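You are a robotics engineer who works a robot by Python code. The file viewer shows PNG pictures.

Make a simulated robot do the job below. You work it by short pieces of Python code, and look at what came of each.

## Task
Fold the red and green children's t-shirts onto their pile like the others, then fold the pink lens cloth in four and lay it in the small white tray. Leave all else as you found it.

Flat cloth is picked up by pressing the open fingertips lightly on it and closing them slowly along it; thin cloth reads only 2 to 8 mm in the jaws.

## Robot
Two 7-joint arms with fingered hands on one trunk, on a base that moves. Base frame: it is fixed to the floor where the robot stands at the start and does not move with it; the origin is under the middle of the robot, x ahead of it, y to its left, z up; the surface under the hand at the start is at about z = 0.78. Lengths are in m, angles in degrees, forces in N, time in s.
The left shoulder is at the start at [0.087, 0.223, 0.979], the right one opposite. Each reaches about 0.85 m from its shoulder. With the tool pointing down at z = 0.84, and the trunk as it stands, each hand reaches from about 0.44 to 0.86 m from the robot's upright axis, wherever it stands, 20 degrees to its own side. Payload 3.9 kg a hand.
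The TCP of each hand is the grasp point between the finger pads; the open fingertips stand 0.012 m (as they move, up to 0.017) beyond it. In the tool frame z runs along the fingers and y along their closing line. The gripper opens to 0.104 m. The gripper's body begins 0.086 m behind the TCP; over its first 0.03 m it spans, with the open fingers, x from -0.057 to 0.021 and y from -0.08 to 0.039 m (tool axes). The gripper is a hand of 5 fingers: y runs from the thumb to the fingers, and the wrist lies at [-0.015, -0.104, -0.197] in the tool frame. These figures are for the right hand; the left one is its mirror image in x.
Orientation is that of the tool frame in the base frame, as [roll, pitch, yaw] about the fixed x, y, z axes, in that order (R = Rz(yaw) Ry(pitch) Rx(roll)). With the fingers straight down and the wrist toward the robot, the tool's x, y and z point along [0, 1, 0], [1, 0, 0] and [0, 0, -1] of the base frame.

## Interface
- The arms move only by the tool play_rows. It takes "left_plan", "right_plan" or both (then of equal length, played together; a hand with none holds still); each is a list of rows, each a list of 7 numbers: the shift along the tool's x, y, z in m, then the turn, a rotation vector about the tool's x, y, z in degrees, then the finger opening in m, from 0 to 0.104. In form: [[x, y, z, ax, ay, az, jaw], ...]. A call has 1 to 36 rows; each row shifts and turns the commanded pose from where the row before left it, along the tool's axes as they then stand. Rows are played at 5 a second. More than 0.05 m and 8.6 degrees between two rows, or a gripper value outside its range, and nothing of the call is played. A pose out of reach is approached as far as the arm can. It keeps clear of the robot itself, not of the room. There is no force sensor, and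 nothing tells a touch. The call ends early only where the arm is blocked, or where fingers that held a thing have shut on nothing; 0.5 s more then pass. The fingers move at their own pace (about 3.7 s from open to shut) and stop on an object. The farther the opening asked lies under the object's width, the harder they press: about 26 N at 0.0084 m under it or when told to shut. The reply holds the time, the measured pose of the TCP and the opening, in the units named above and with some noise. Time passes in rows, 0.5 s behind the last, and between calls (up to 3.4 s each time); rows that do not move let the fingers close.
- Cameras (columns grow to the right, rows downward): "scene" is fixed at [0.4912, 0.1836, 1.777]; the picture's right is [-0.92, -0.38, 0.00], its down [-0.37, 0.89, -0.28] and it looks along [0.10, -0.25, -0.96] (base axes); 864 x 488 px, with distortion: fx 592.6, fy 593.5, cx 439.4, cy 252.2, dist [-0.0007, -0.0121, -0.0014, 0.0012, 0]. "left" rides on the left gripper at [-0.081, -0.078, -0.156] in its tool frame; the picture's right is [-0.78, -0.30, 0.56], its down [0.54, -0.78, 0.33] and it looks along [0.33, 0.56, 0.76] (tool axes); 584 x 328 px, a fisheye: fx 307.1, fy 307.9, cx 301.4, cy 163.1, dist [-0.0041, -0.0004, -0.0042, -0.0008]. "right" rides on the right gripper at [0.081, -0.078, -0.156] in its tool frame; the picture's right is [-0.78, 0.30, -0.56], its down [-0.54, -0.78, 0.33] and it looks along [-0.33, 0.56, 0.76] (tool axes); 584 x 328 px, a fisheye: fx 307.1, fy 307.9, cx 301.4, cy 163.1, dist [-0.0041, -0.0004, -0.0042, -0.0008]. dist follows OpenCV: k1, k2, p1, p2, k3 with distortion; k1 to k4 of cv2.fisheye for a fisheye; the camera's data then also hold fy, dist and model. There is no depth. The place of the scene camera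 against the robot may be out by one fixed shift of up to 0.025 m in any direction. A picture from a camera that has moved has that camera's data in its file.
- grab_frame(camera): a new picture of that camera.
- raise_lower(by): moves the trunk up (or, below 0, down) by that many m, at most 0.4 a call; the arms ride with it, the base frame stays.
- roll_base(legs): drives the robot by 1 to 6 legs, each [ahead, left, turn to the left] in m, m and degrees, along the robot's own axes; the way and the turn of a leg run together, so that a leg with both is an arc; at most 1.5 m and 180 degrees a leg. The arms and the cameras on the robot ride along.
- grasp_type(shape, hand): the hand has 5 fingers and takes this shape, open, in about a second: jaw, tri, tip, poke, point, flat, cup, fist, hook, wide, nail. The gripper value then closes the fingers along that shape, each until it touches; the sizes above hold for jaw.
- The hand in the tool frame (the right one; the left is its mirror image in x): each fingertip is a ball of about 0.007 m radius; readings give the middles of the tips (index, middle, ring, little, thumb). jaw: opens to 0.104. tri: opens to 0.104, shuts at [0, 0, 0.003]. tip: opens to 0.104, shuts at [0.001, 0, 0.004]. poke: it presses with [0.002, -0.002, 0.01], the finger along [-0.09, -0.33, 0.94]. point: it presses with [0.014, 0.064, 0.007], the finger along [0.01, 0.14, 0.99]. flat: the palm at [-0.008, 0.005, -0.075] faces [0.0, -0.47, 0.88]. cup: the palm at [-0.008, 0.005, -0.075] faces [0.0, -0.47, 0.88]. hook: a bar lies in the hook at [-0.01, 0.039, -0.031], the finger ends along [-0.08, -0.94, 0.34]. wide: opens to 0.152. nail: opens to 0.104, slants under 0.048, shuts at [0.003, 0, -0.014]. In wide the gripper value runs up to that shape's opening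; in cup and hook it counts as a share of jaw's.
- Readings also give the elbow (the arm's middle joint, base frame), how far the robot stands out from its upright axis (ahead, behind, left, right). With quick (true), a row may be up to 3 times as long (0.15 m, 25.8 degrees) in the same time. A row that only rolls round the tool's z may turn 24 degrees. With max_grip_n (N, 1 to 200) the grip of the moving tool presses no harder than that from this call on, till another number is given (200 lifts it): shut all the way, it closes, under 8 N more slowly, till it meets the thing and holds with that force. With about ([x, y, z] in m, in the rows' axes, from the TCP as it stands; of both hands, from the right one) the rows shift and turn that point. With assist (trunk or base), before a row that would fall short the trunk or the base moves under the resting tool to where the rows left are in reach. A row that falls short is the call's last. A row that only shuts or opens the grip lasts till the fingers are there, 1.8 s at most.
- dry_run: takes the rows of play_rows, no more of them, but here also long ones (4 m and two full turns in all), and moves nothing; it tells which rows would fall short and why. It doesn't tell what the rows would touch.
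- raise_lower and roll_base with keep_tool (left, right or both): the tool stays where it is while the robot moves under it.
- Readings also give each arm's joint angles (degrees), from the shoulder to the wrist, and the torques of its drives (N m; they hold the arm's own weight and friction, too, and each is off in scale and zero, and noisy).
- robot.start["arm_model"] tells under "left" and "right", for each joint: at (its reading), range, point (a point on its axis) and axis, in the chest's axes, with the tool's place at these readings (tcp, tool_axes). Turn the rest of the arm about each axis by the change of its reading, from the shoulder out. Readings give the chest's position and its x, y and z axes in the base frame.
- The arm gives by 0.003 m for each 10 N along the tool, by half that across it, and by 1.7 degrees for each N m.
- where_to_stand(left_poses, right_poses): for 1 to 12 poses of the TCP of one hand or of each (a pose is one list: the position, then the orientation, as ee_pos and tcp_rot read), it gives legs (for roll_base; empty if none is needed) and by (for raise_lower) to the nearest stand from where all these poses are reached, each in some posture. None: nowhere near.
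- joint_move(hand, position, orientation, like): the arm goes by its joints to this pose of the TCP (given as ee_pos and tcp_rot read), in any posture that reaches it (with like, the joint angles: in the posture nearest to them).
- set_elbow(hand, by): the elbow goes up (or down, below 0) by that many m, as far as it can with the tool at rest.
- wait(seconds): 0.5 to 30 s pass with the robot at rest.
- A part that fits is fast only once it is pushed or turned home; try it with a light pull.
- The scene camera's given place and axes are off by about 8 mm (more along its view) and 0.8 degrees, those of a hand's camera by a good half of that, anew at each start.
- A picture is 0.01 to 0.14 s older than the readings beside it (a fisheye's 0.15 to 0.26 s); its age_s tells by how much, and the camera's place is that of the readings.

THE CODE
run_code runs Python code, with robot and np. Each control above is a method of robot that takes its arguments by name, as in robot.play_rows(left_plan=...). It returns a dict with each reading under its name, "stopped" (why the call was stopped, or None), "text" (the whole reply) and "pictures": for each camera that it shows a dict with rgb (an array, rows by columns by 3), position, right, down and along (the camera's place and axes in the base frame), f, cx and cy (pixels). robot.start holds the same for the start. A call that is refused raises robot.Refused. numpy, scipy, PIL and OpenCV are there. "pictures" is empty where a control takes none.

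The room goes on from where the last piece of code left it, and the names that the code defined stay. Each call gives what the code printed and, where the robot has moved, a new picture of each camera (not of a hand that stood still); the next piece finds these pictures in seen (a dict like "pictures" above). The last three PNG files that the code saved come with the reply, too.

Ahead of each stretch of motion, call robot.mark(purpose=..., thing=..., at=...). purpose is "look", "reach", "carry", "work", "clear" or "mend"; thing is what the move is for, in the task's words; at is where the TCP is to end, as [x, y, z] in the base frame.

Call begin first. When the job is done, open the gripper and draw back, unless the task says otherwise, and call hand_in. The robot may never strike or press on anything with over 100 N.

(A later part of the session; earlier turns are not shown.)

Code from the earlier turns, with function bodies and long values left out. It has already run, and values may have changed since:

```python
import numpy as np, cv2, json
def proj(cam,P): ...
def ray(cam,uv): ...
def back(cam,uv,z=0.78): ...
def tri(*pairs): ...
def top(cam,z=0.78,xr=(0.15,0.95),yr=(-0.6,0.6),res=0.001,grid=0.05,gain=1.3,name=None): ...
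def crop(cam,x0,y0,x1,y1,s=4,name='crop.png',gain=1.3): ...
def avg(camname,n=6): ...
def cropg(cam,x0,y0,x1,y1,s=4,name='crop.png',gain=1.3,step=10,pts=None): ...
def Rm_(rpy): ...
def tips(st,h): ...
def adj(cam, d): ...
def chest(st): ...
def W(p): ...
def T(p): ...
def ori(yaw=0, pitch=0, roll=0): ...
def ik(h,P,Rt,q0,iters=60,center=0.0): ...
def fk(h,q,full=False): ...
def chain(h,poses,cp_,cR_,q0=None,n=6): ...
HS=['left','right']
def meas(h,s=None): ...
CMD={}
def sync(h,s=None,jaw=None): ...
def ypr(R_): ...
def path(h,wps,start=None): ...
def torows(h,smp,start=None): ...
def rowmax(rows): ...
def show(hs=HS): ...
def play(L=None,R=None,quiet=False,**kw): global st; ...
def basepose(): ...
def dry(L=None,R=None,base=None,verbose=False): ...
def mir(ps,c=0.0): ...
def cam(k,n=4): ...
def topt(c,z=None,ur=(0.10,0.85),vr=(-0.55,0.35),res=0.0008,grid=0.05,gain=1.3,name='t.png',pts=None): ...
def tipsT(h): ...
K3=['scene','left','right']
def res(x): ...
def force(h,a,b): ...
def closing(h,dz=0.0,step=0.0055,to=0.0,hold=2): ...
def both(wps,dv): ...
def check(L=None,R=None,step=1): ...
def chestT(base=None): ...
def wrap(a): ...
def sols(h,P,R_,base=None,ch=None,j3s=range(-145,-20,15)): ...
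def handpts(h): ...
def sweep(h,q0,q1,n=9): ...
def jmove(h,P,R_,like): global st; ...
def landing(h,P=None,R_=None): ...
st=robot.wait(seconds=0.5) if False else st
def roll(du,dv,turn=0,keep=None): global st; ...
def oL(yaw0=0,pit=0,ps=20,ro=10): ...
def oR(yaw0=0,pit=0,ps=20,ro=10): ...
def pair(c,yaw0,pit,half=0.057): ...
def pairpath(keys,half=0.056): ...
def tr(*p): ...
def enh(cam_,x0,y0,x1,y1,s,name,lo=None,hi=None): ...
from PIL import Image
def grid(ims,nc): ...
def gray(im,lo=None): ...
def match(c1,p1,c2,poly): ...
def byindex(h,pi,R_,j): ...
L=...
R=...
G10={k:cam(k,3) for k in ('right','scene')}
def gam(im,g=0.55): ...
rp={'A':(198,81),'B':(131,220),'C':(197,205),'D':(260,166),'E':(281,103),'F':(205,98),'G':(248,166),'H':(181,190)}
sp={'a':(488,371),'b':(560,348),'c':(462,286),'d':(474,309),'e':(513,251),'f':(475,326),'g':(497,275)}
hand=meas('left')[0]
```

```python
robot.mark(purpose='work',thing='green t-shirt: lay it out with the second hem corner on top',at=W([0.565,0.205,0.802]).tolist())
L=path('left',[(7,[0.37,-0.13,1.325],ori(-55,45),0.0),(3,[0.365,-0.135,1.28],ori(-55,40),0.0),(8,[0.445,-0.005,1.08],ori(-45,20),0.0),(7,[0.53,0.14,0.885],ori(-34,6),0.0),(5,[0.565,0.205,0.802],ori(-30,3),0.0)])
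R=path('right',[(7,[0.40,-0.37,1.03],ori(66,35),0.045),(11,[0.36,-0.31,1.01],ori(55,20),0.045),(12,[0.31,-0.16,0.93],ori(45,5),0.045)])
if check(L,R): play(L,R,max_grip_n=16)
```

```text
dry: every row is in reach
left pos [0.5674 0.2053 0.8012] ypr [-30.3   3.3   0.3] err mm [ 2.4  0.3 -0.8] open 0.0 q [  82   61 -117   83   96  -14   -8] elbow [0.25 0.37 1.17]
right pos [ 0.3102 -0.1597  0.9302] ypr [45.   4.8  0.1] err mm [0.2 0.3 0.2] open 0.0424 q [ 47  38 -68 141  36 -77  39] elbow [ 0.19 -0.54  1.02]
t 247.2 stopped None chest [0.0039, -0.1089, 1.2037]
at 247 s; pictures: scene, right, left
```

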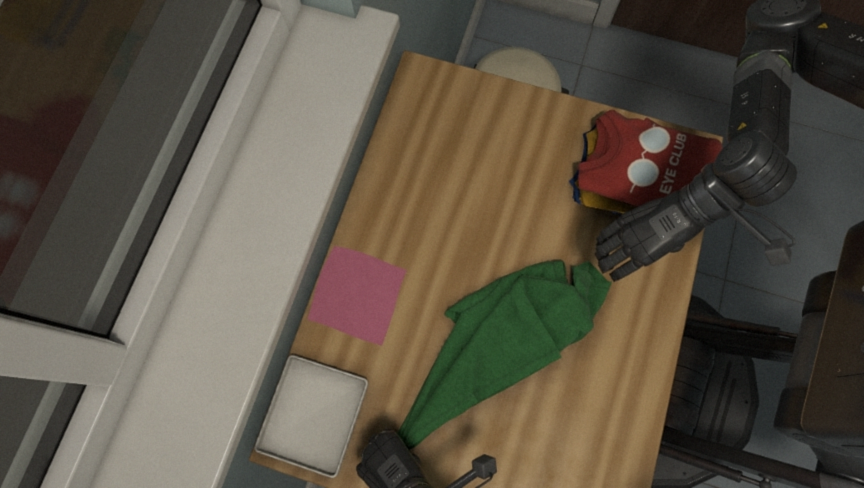

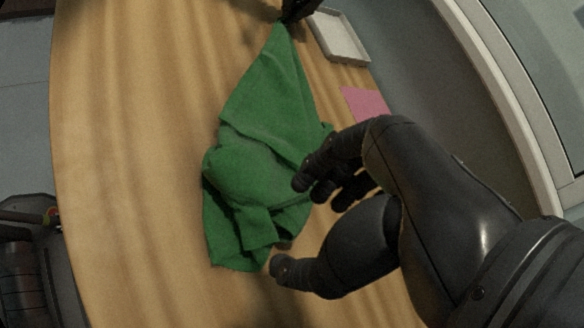

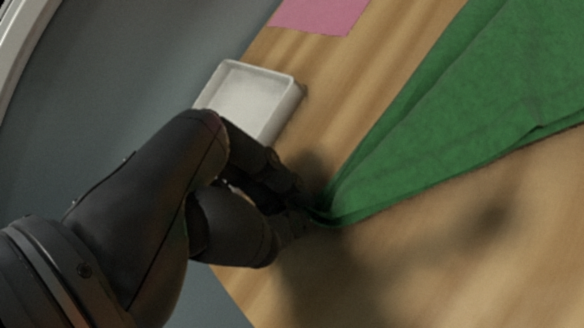

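```python
G11={k:cam(k,6) for k in K3}
Image.fromarray(gam(cropg(G11['right'],185,10,350,285,s=4,name=None,gain=1.5),0.8)).save('a.png')
Image.fromarray(gam(topt(G11['scene'],z=0.795,ur=(0.24,0.62),vr=(-0.2,0.24),res=0.0004,gain=1.7,name=None),0.9)).save('b.png')
Image.fromarray(gam(cropg(G11['left'],280,0,584,250,s=4,name=None,gain=1.7),0.8)).save('c.png')
```

```text
at 247 s; pictures: a.png, b.png, c.png
```

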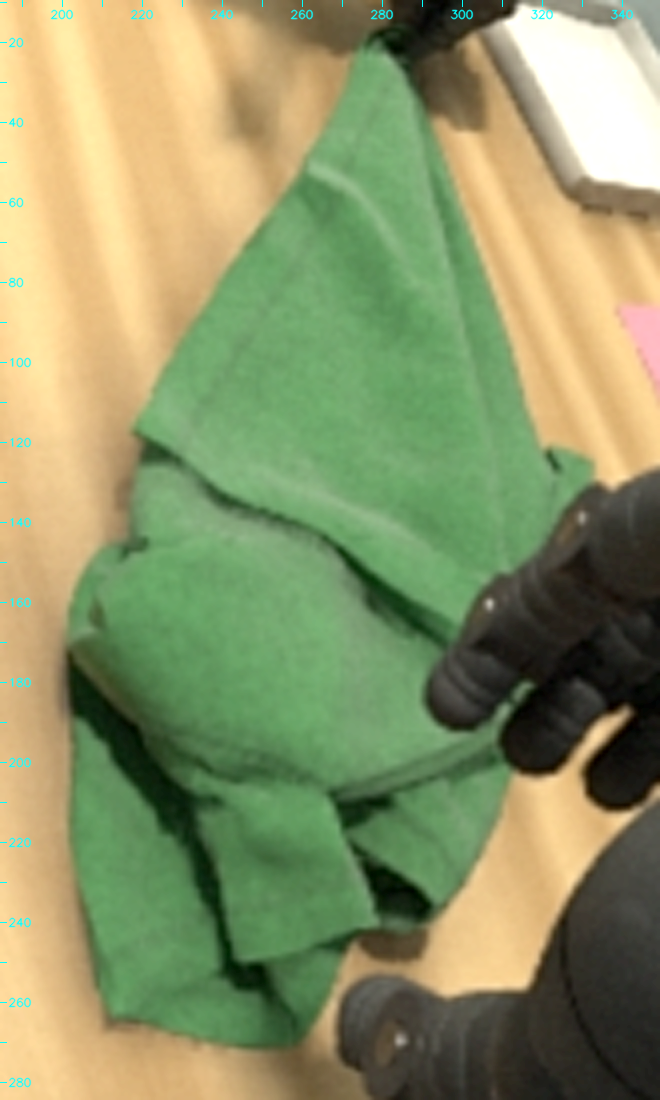

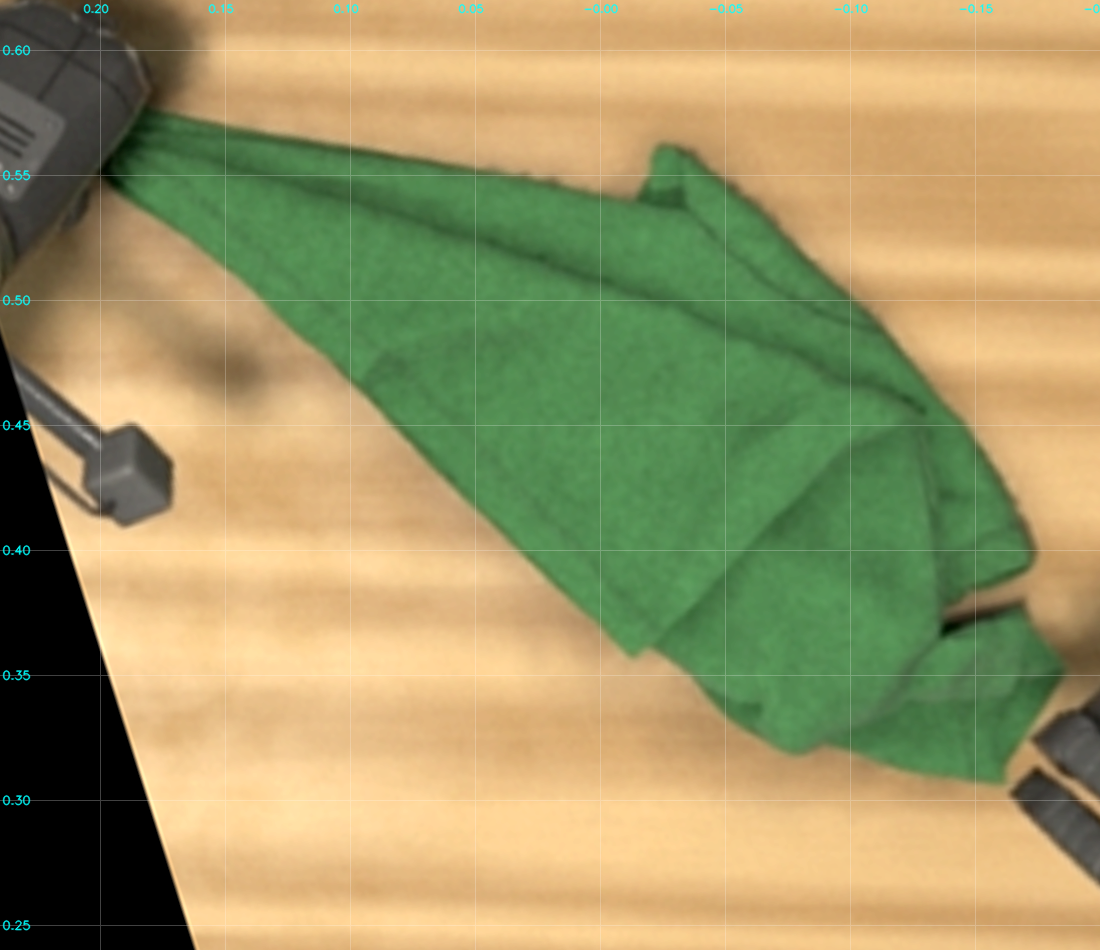

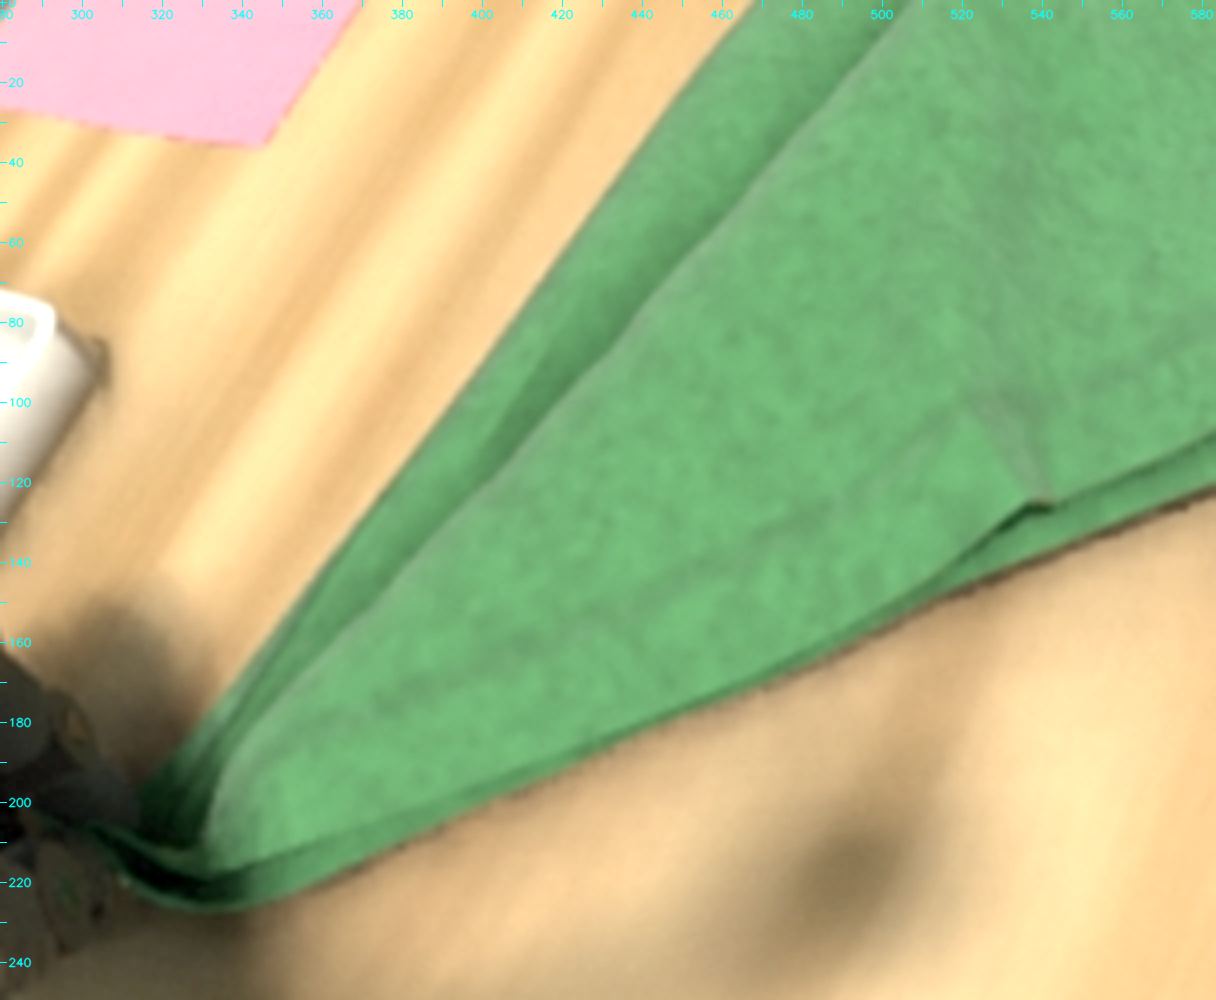

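```python
show()
cropg(G11['scene'],530,325,600,385,s=12,name='a.png',gain=1.8,step=5)
cropg(G11['right'],195,85,265,165,s=12,name='b.png',gain=1.8,step=5)
```

```text
left pos [0.5674 0.2053 0.8012] ypr [-30.3   3.3   0.3] err mm [ 2.4  0.3 -0.8] open 0.0 q [  82   61 -117   83   96  -14   -8] elbow [0.25 0.37 1.17]
right pos [ 0.3102 -0.1597  0.9302] ypr [45.   4.8  0.1] err mm [0.2 0.3 0.2] open 0.0424 q [ 47  38 -68 141  36 -77  39] elbow [ 0.19 -0.54  1.02]
t 247.2 stopped None chest [0.0039, -0.1089, 1.2037]
at 247 s; pictures: a.png, b.png
```

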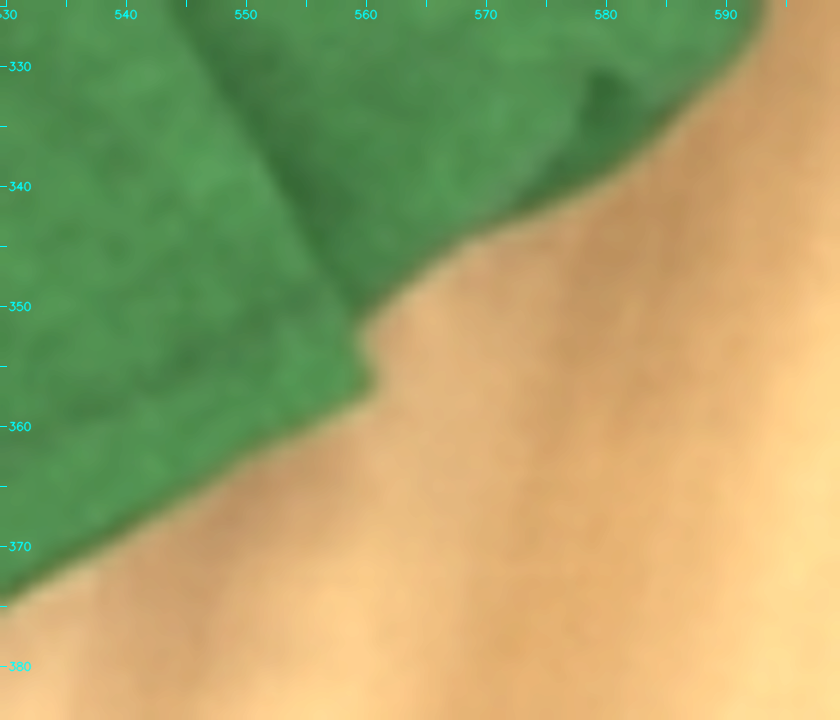

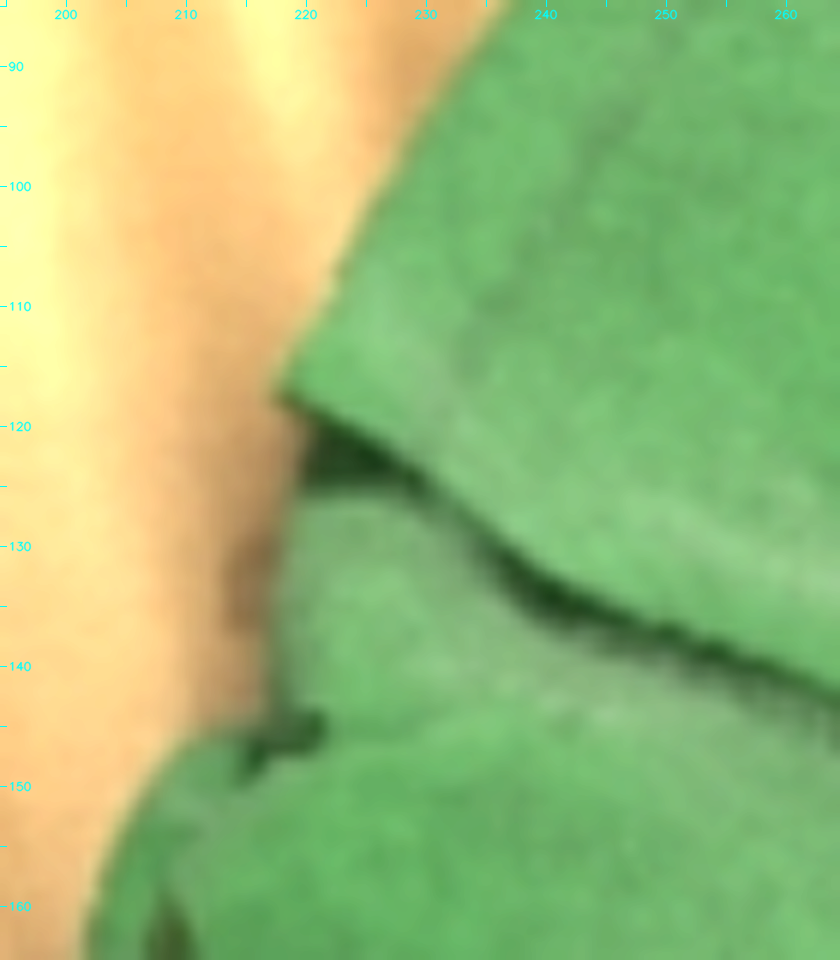

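```python
tr((G11['scene'],(561,357)),(G11['right'],(217.3,117.3)))
hem=[(217.3,117.3),(222,108),(228,97),(237,85),(250,65),(261,50)]
for p in [(550,362.5),(540,368.5),(530,375)]: match(G11['scene'],p,G11['right'],hem)
side=[(217.3,117.3),(228,122.5),(238,132),(250,137),(265,142),(280,155)]
for p in [(557,348),(552,338),(545,327)]: match(G11['scene'],p,G11['right'],side)
low=[(220.5,120),(218,132),(216.5,144)]
for p in [(560,351.5),(564,347.5),(568,344.5)]: match(G11['scene'],p,G11['right'],low)
for z in (0.785,0.795,0.805): print(z,T(back(G11['scene'],np.array([[560,351.5],[568,344.5]]),z)).round(4).tolist(),T(back(G11['right'],np.array([[220.5,120],[218,132]]),z)).round(4).tolist())
```

```text
[ 0.3568 -0.0098  0.805 ] [[0.5, 1.0], [1.3, 0.9]]
(550, 362.5) [0.3688 0.0014 0.7852] [217.3 117.3] 3.5
(540, 368.5) [0.3801 0.0129 0.7657] [217.3 117.3] 2.1
(530, 375) [0.3918 0.0253 0.7452] [217.3 117.3] 0.0
(557, 348) [ 0.3685 -0.023   0.808 ] [231.7 126. ] 0.4
(552, 338) [ 0.3803 -0.0359  0.8088] [243.7 134.4] 0.3
(545, 327) [ 0.3965 -0.049   0.8144] [261.1 140.7] 0.3
(560, 351.5) [ 0.3591 -0.0221  0.7875] [217.7 134.5] 0.0
(564, 347.5) [ 0.3547 -0.0303  0.7893] [217.  140.2] 0.0
(568, 344.5) [ 0.3503 -0.0363  0.7939] [216.6 143.4] 0.0
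0.785 [[0.3587, -0.0226, 0.785], [0.3488, -0.0379, 0.785]] [[0.3709, -0.0014, 0.785], [0.3621, -0.0176, 0.785]]
0.795 [[0.3603, -0.0209, 0.795], [0.3505, -0.0361, 0.795]] [[0.3647, -0.0069, 0.795], [0.3562, -0.0226, 0.795]]
0.805 [[0.3618, -0.0193, 0.805], [0.3521, -0.0343, 0.805]] [[0.3586, -0.0124, 0.805], [0.3503, -0.0275, 0.805]]
at 247 s; pictures: none, as the robot has not moved
```

```python
def bythumb(pt,R_,j): return np.array(pt,float)-R_@np.array([0,-(j/2+0.0075),0.003])
Ra=ori(10,16,-3)
keys=[(8,[0.338,-0.016,0.822],ori(13,16,-3),0.044),(3,[0.342,-0.008,0.793],Ra,0.044),(1,[0.345,-0.007,0.789],Ra,0.042),(2,[0.353,-0.006,0.789],Ra,0.031),(3,[0.360,-0.0055,0.7945],Ra,0.016),(3,[0.366,-0.005,0.800],Ra,0.0),(2,[0.366,-0.005,0.800],Ra,0.0)]
wp=[(n,bythumb(p,R_,j),R_,j) for n,p,R_,j in keys]
for w in wp: print(w[1].round(4),[(w[1]+w[2]@np.array([x,w[3]/2+0.0075,0.004])).round(4).tolist() for x in (0.0056,-0.011)])
R=path('right',wp)
ok=check(None,R)
```

```text
[ 0.3647 -0.0092  0.833 ] [[0.3921, 0.003, 0.837], [0.3958, -0.0131, 0.8379]]
[ 0.369  -0.0027  0.804 ] [[0.397, 0.0082, 0.808], [0.3999, -0.0081, 0.8089]]
[ 0.3711 -0.0018  0.7997] [[0.3981, 0.0088, 0.8034], [0.401, -0.0075, 0.8043]]
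[ 0.3739 -0.0018  0.7982] [[0.3957, 0.0078, 0.8004], [0.3986, -0.0085, 0.8013]]
[ 0.3738 -0.0027  0.8016] [[0.3886, 0.0056, 0.8018], [0.3915, -0.0107, 0.8026]]
[ 0.3722 -0.0036  0.8049] [[0.3795, 0.0032, 0.8029], [0.3823, -0.0131, 0.8037]]
[ 0.3722 -0.0036  0.8049] [[0.3795, 0.0032, 0.8029], [0.3823, -0.0131, 0.8037]]
dry: every row is in reach
at 247 s; pictures: scene
```

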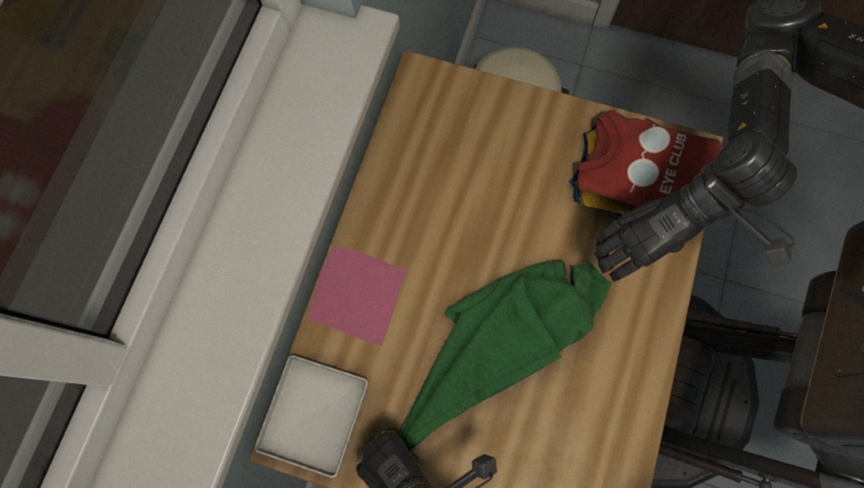

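```python
robot.mark(purpose='reach',thing='green t-shirt second hem corner',at=W([0.372,-0.004,0.805]).tolist())
R=path('right',wp+[(3,[0.376,-0.003,0.84],ori(14,14,-2),0.0)])
play(None,R,max_grip_n=16)
print(tipsT('right').round(4))
c=cam('right',4)
Image.fromarray(gam(cropg(c,170,90,400,320,s=4,name=None,gain=1.6),0.7)).save('a.png')
```

```text
right pos [ 0.3753 -0.0032  0.8397] ypr [14.1 13.6 -2.1] err mm [-0.7 -0.2 -0.3] open 0.0094 q [ 36   2 -81 107 -12 -89  64] elbow [ 0.2  -0.34  0.93]
t 253.1 stopped None chest [0.0044, -0.1075, 1.2006]
[[ 0.385   0.0057  0.8396]
 [ 0.3896 -0.0106  0.8394]
 [ 0.3897 -0.0284  0.8423]
 [ 0.3911 -0.0422  0.8552]
 [ 0.3744 -0.0025  0.8405]]
at 254 s; pictures: scene, right, a.png
```

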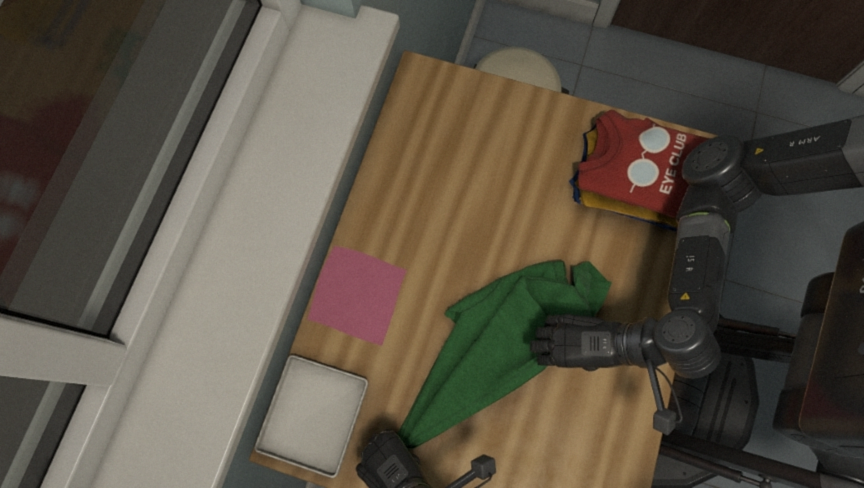

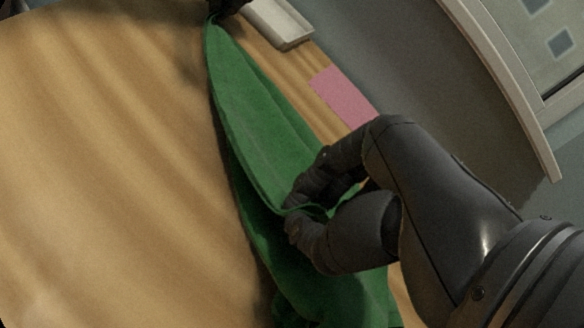

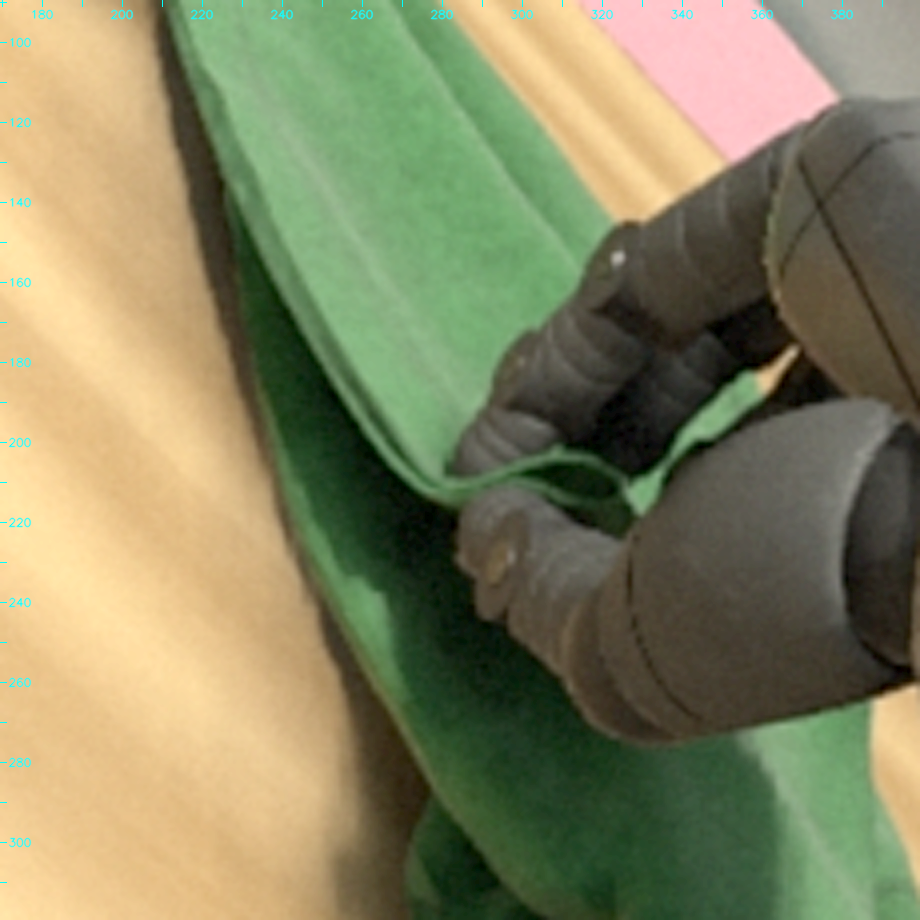

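```python
robot.mark(purpose='work',thing='green t-shirt: lift by both hem corners',at=W([0.40,-0.20,1.12]).tolist())
L=path('left',[(5,[0.55,0.185,0.90],ori(-33,6),0.0),(7,[0.475,0.115,1.03],ori(-38,12),0.0),(7,[0.40,0.075,1.12],ori(-42,18),0.0)])
R=path('right',[(5,[0.39,-0.04,0.92],ori(24,14),0.0),(7,[0.41,-0.15,1.03],ori(36,16),0.0),(7,[0.40,-0.20,1.12],ori(42,18),0.0)])
print(np.round([np.linalg.norm(a[0]-b[0]) for a,b in zip(L,R)],3))
if check(L,R): play(L,R,max_grip_n=16)
```

```text
[0.283 0.281 0.279 0.278 0.277 0.275 0.273 0.272 0.271 0.271 0.272 0.273
 0.273 0.272 0.273 0.273 0.274 0.274 0.275]
dry: every row is in reach
left pos [0.4003 0.0766 1.1191] ypr [-42.3  17.9  -0.1] err mm [ 0.3  1.6 -0.9] open 0.0 q [ 119   88 -100  138   88  -48   19] elbow [0.11 0.43 1.21]
right pos [ 0.4001 -0.1994  1.1202] ypr [42.  17.6  0.2] err mm [0.1 0.6 0.2] open 0.0094 q [ 62  38 -38 133  63 -83  30] elbow [ 0.24 -0.55  1.09]
t 257.9 stopped None chest [0.0037, -0.1091, 1.2009]
at 258 s; pictures: scene, right, left
```

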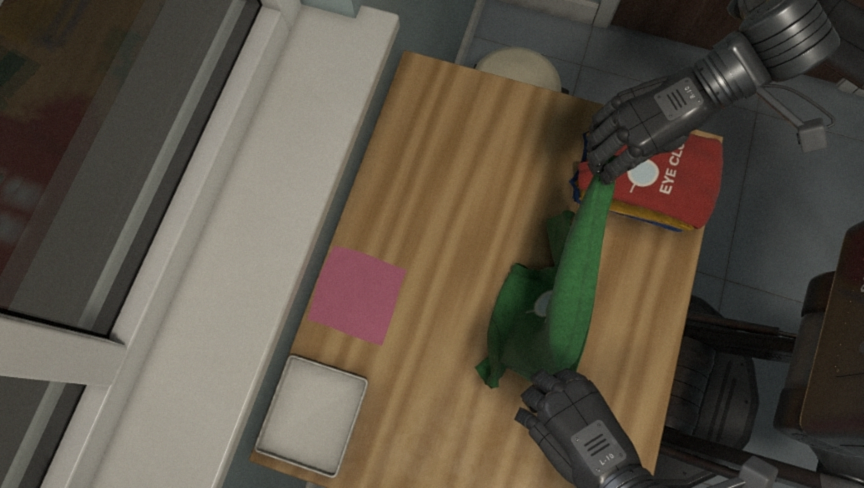

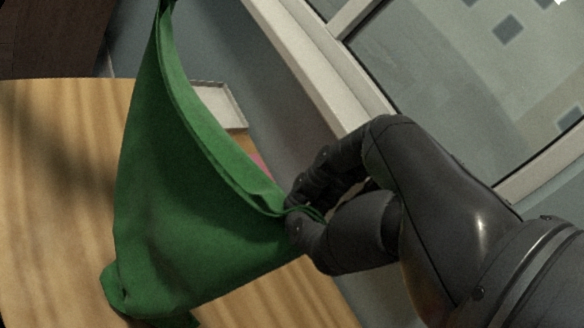

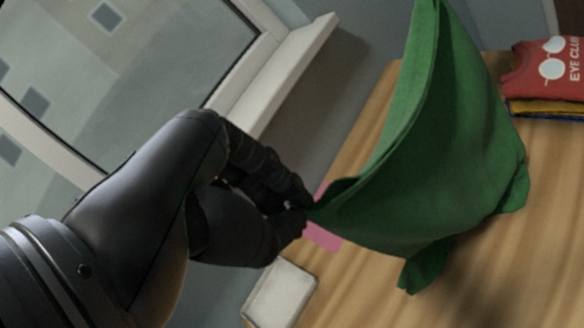

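```python
print([ (k,v) for k,v in st.items() if 'stand' in k or 'out' in k])
b=(-0.21,-0.03,-5)
Lp=[([0.174,0.158,1.12],ori(-42,18)),([0.115,0.145,1.06],ori(-50,10)),([0.115,0.145,0.96],ori(-50,5)),([0.2,0.14,0.87],ori(-45,10)),([0.42,0.14,0.83],ori(-30,25))]
Rp=[([p[0],p[1]-0.28,p[2]],ori(-ypr(R_)[0],ypr(R_)[1])) for p,R_ in Lp]
r=dry(Lp,Rp,base=b)
```

```text
[("left joints allow a turn about the tool's z of", [210.0, -20.0]), ("right joints allow a turn about the tool's z of", [120.0, -210.0]), ('stands out', [0.44, 0.36, 0.62, 0.49])]
(-0.21, -0.03, -5) | left hand would fall short: row 2, 3 (row 2: joint 4 at its end (1 is at the shoulder); short by 0.017 m and 2.0 degrees; another posture of the arm reaches the last pose; with assist the robot looks for a place from which the row
at 259 s; pictures: scene
```

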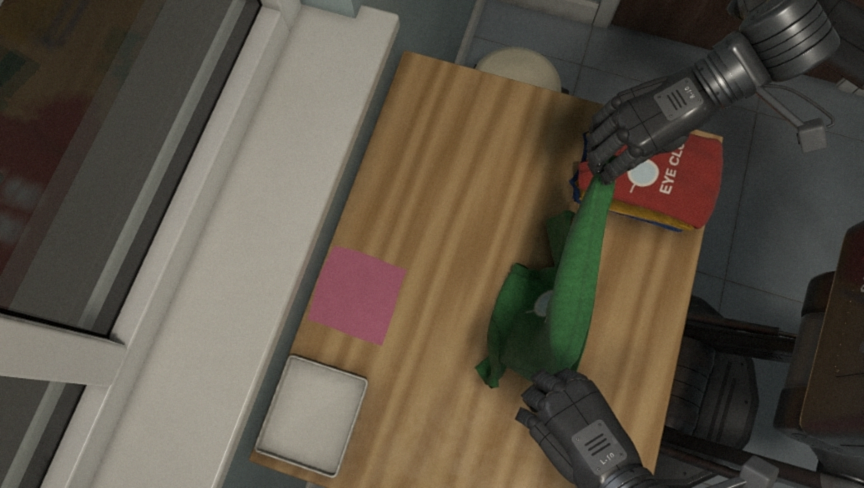

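```python
for yw,pt,u0 in [(-48,-5,0.115),(-48,-15,0.105),(-55,-10,0.105)]:
    Lp=[([0.174,0.158,1.12],ori(-42,18)),([0.14,0.15,1.08],ori(yw+3,pt+8)),([u0,0.145,1.0],ori(yw,pt)),([u0+0.01,0.14,0.93],ori(yw,pt)),([0.2,0.14,0.87],ori(-45,5)),([0.42,0.14,0.83],ori(-30,25))]
    Rp=[([p[0],p[1]-0.28,p[2]],ori(-ypr(R_)[0],ypr(R_)[1])) for p,R_ in Lp]
    r=dry(Lp,Rp,base=b)
```

```text
(-0.21, -0.03, -5) | every row is in reach
(-0.21, -0.03, -5) | every row is in reach
(-0.21, -0.03, -5) | every row is in reach
at 259 s; pictures: scene
```

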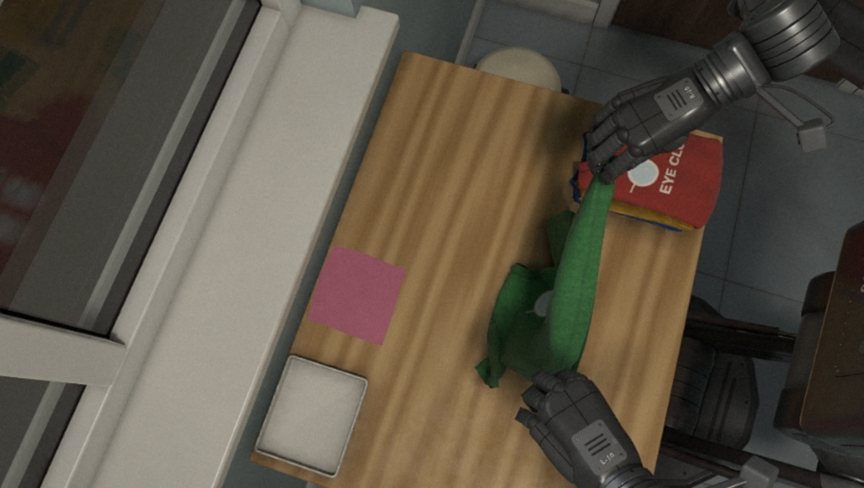

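```python
for yw,pt,u0,z0 in [(-55,5,0.115,1.18),(-62,0,0.10,1.16),(-60,-8,0.08,1.11),(-68,10,0.095,1.18)]:
    print(yw,pt,u0,z0,end=' ')
    Lp=[([0.174,0.158,1.12],ori(-42,18)),([u0,0.145,z0],ori(yw,pt)),([u0,0.145,1.05],ori(yw,-8)),([0.12,0.14,0.95],ori(-50,-5))]
    Rp=[([p[0],p[1]-0.28,p[2]],ori(-ypr(R_)[0],ypr(R_)[1])) for p,R_ in Lp]
    r=dry(Lp,Rp,base=b)
```

```text
-55 5 0.115 1.18 (-0.21, -0.03, -5) | every row is in reach
-62 0 0.1 1.16 (-0.21, -0.03, -5) | every row is in reach
-60 -8 0.08 1.11 (-0.21, -0.03, -5) | every row is in reach
-68 10 0.095 1.18 (-0.21, -0.03, -5) | every row is in reach
at 259 s; pictures: scene
```

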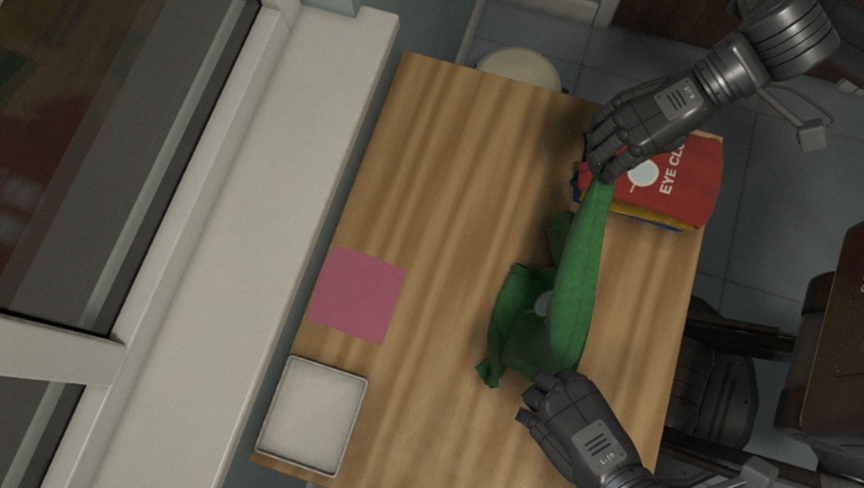

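```python
robot.mark(purpose='work',thing='green t-shirt: hang it free before the table edge',at=W([0.095,-0.14,1.10]).tolist())
roll(-0.226,0.083)
for h in HS: CMD[h][2]=0.0
L=path('left',[(6,[0.095,0.143,1.165],ori(-60,0),0.0),(5,[0.09,0.143,1.07],ori(-57,-8),0.0)])
R=path('right',[(6,[0.095,-0.137,1.165],ori(60,0),0.0),(5,[0.09,-0.137,1.07],ori(57,-8),0.0)])
if not st['stopped'] and check(L,R): play(L,R,max_grip_n=16)
```

```text
base [-0.213 -0.031  0.   ] -4.9 None
dry: every row is in reach
left pos [0.0913 0.142  1.0695] ypr [-57.1  -8.2  -0.2] err mm [ 1.3 -1.  -0.5] open 0.0 q [ 119   74 -100  140  101  -67   16] elbow [-0.05  0.49  1.25]
right pos [ 0.091  -0.138   1.0692] ypr [57.  -8.1 -0.1] err mm [ 1.  -1.  -0.8] open 0.0086 q [ 69  37 -46 133  83 -98  24] elbow [ 0.03 -0.46  1.11]
t 264.0 stopped None chest [-0.2298, -0.0468, 1.2011]
at 264 s; pictures: scene, right, left
```

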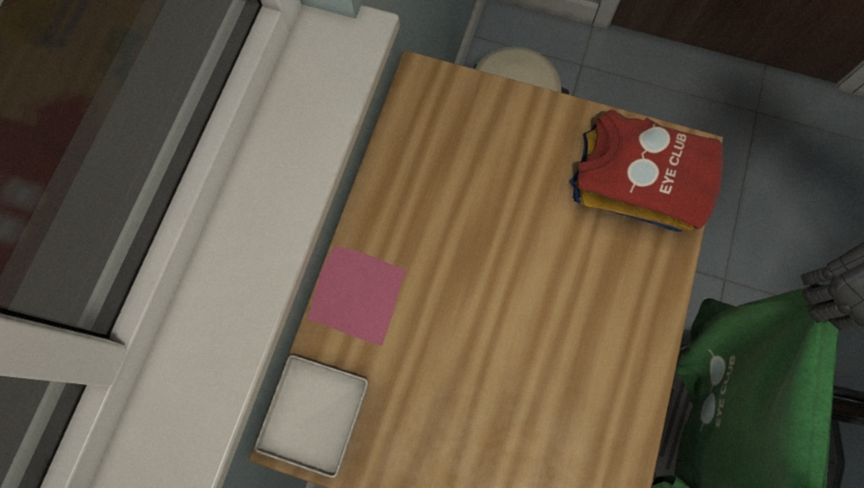

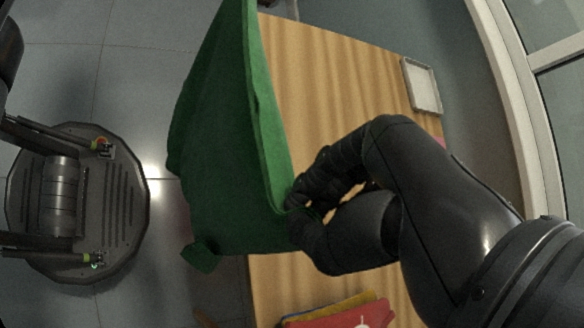

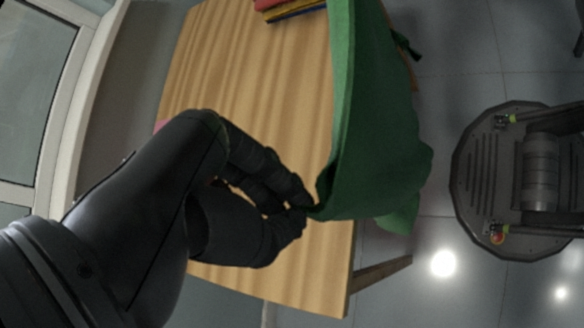

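```python
robot.mark(purpose='work',thing='green t-shirt: draw it face down onto the table',at=W([0.605,-0.14,0.825]).tolist())
L=path('left',[(6,[0.135,0.144,0.94],ori(-54,-4),0.0),(5,[0.22,0.145,0.86],ori(-50,4),0.0),(8,[0.375,0.145,0.825],ori(-50,10),0.0)])
R=path('right',[(6,[0.135,-0.137,0.94],ori(54,-4),0.0),(5,[0.22,-0.137,0.86],ori(50,4),0.0),(8,[0.375,-0.137,0.825],ori(50,10),0.0)])
if check(L,R):
    if play(L,R,max_grip_n=16):
        roll(0.228,0.0)
        for h in HS: CMD[h][2]=0.0
        show()
```

```text
dry: every row is in reach
left pos [0.3763 0.144  0.8242] ypr [-49.8  10.    0.2] err mm [ 1.3 -1.  -0.8] open 0.0 q [  76   49 -103   78  112  -20  -36] elbow [0.07 0.4  1.14]
right pos [ 0.377  -0.1374  0.8244] ypr [50.2 10.   0.1] err mm [ 2.  -0.4 -0.6] open 0.0048 q [ 51  21 -53  66  71 -48 -31] elbow [ 0.02 -0.38  1.01]
t 268.9 stopped None chest [-0.2281, -0.0468, 1.2005]
base [ 0.021 -0.03   0.   ] -4.7 None
left pos [0.6036 0.1459 0.824 ] ypr [-49.7  10.   -0.1] err mm [0. 0. 0.] open 0.0 q [  76   49 -102   78  113  -21  -36] elbow [0.29 0.4  1.13]
right pos [ 0.6047 -0.1362  0.8245] ypr [50.2 10.   0.1] err mm [0. 0. 0.] open 0.0048 q [ 51  21 -53  66  71 -48 -31] elbow [ 0.25 -0.38  1.01]
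t 271.5 stopped None chest [-0.0012, -0.0265, 1.2005]
at 272 s; pictures: scene, right, left
```

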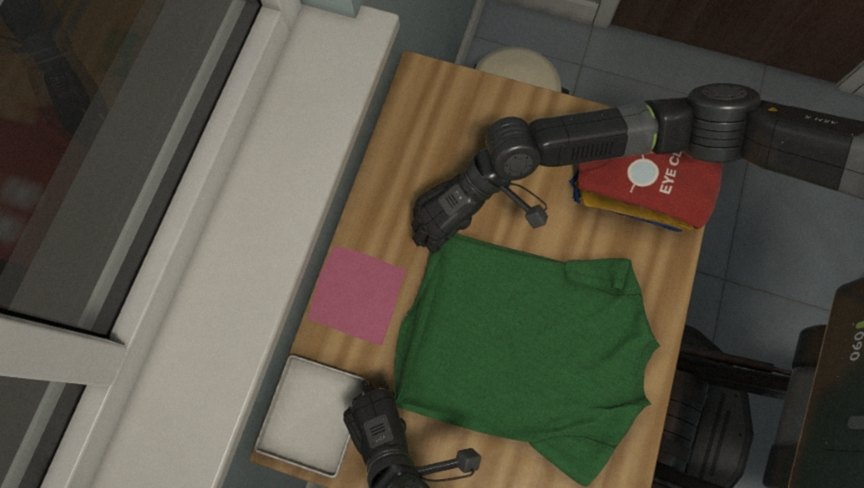

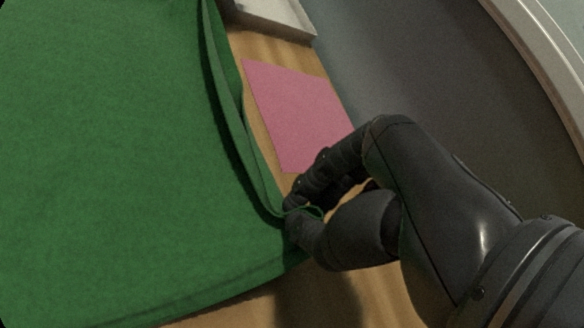

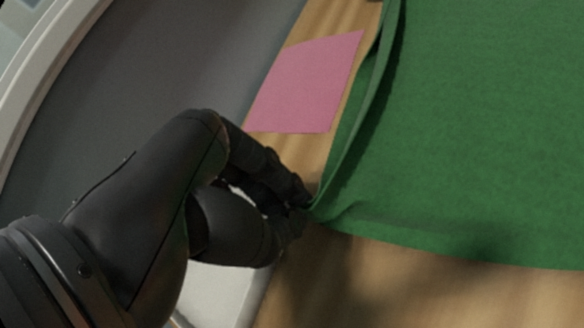

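```python
G12={k:cam(k,5) for k in K3}
Image.fromarray(gam(topt(G12['scene'],z=0.783,ur=(0.14,0.68),vr=(-0.30,0.30),res=0.0005,gain=1.7,name=None),0.9)).save('a.png')
Image.fromarray(gam(cropg(G12['scene'],550,245,665,350,s=9,name=None,gain=1.9),0.9)).save('b.png')
```

```text
at 272 s; pictures: a.png, b.png
```

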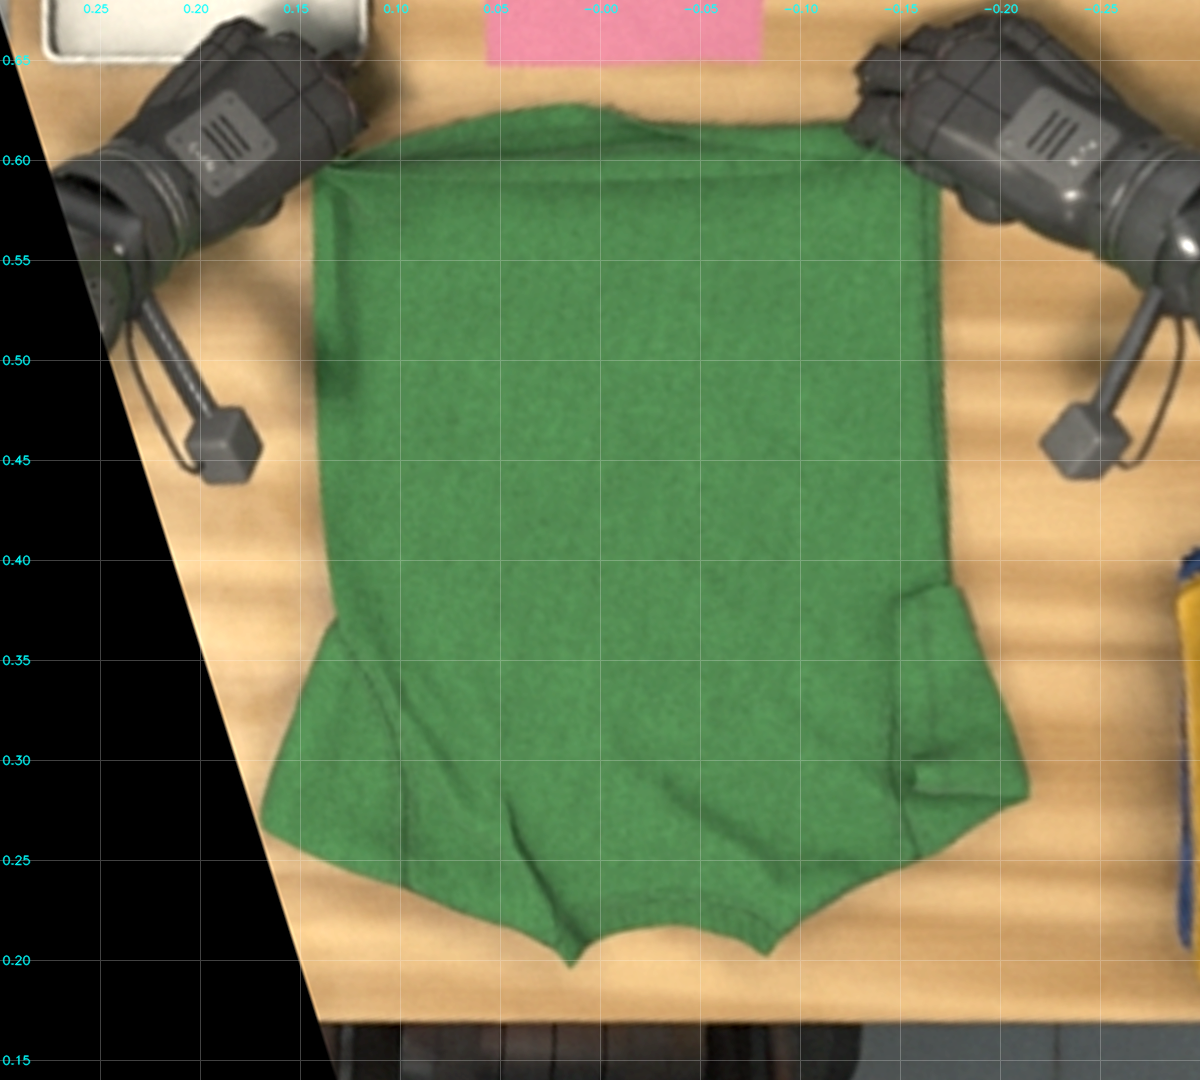

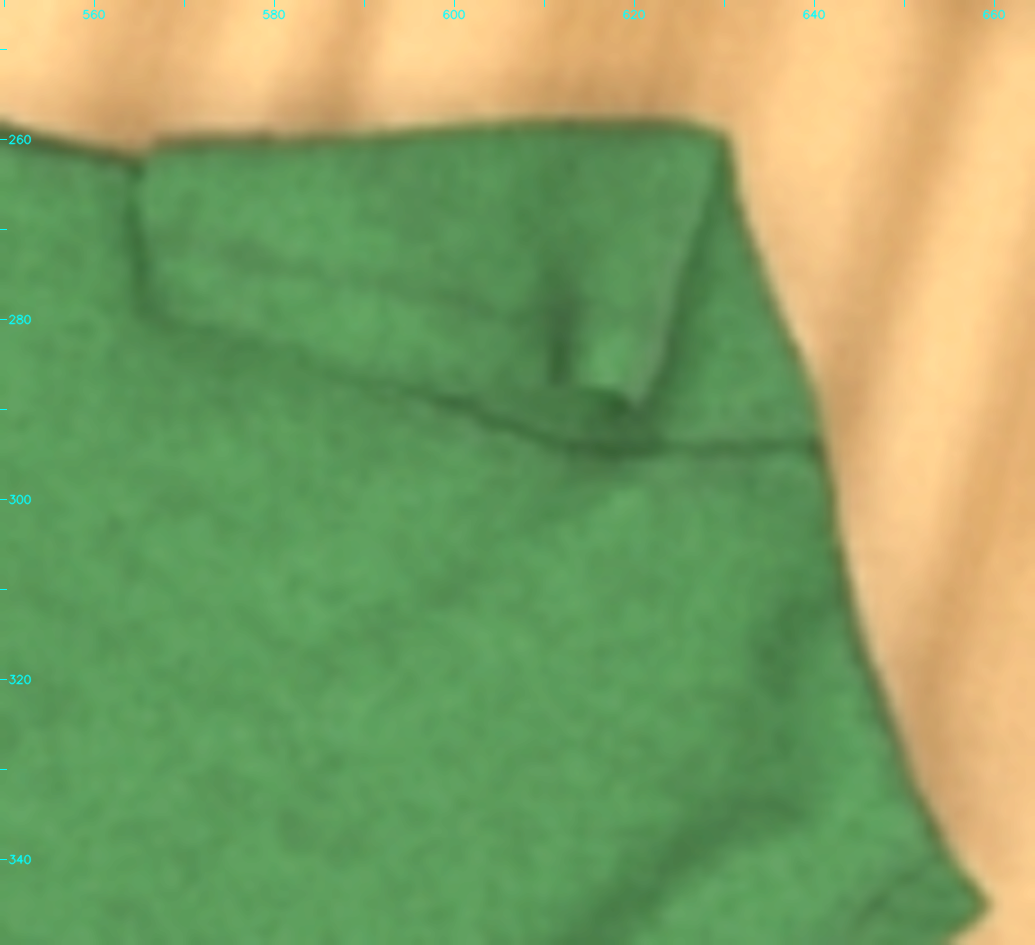

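```python
robot.mark(purpose='work',thing='green t-shirt: lay the hem flat',at=W([0.62,-0.152,0.806]).tolist())
L=path('left',[(5,[0.617,0.145,0.811],ori(-40,2),0.0),(3,[0.619,0.148,0.814],ori(-40,2),0.024),(4,[0.605,0.14,0.875],ori(-45,2),0.04),(8,[0.47,0.0,0.90],ori(-65,2),0.044),(8,[0.31,-0.18,0.87],ori(-80,0),0.044)])
R=path('right',[(5,[0.618,-0.149,0.806],ori(30,-6),0.0),(3,[0.626,-0.149,0.805],ori(26,-6),0.024),(4,[0.662,-0.165,0.808],ori(26,-4),0.036),(6,[0.64,-0.175,0.85],ori(52,0),0.042),(10,[0.597,-0.158,0.85],ori(80,3),0.042)])
if check(L,R): play(L,R,max_grip_n=16)
```

```text
dry: every row is in reach
left pos [ 0.3094 -0.1806  0.8693] ypr [-79.9   0.1  -0.2] err mm [-0.6 -0.6 -0.7] open 0.0418 q [  87   10 -111  111   51  -41   45] elbow [0.38 0.2  1.17]
right pos [ 0.5963 -0.158   0.8498] ypr [79.9  3.1 -0.1] err mm [-0.7  0.  -0.2] open 0.0396 q [ 62  14 -48  46  84 -74 -69] elbow [ 0.29 -0.34  1.05]
t 278.6 stopped None chest [-0.001, -0.0284, 1.2]
at 279 s; pictures: scene, right, left
```

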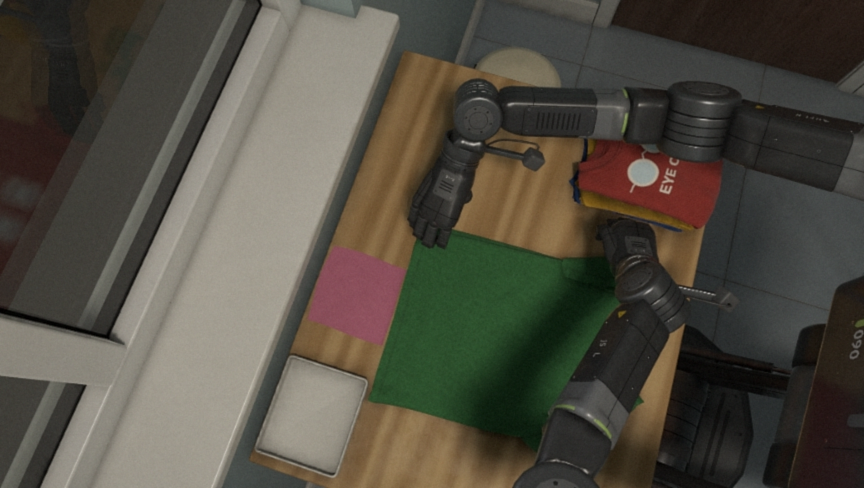

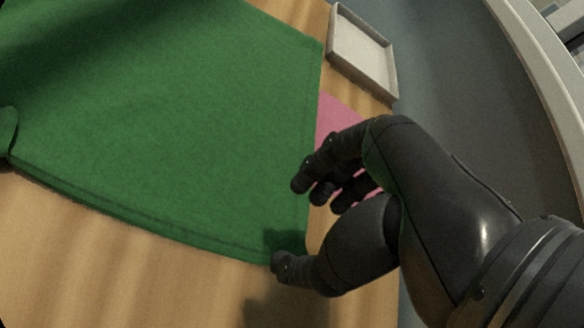

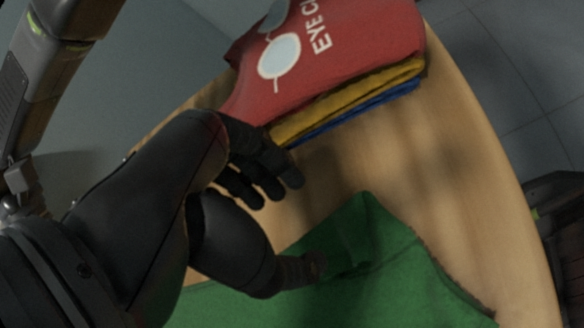

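```python
G13={k:cam(k,5) for k in K3}
Image.fromarray(gam(topt(G13['scene'],z=0.782,ur=(0.14,0.80),vr=(-0.30,0.30),res=0.0006,gain=1.7,name=None),0.9)).save('a.png')
a=topt(G13['right'],z=0.783,ur=(0.36,0.70),vr=(-0.24,0.0),res=0.0004,grid=0.02,gain=1.8,name=None)
b=topt(G13['left'],z=0.789,ur=(0.16,0.42),vr=(-0.28,-0.04),res=0.0004,grid=0.02,gain=2.0,name=None)
Image.fromarray(gam(grid([a,b],2),0.8)).save('b.png')
```

```text
at 279 s; pictures: a.png, b.png
```

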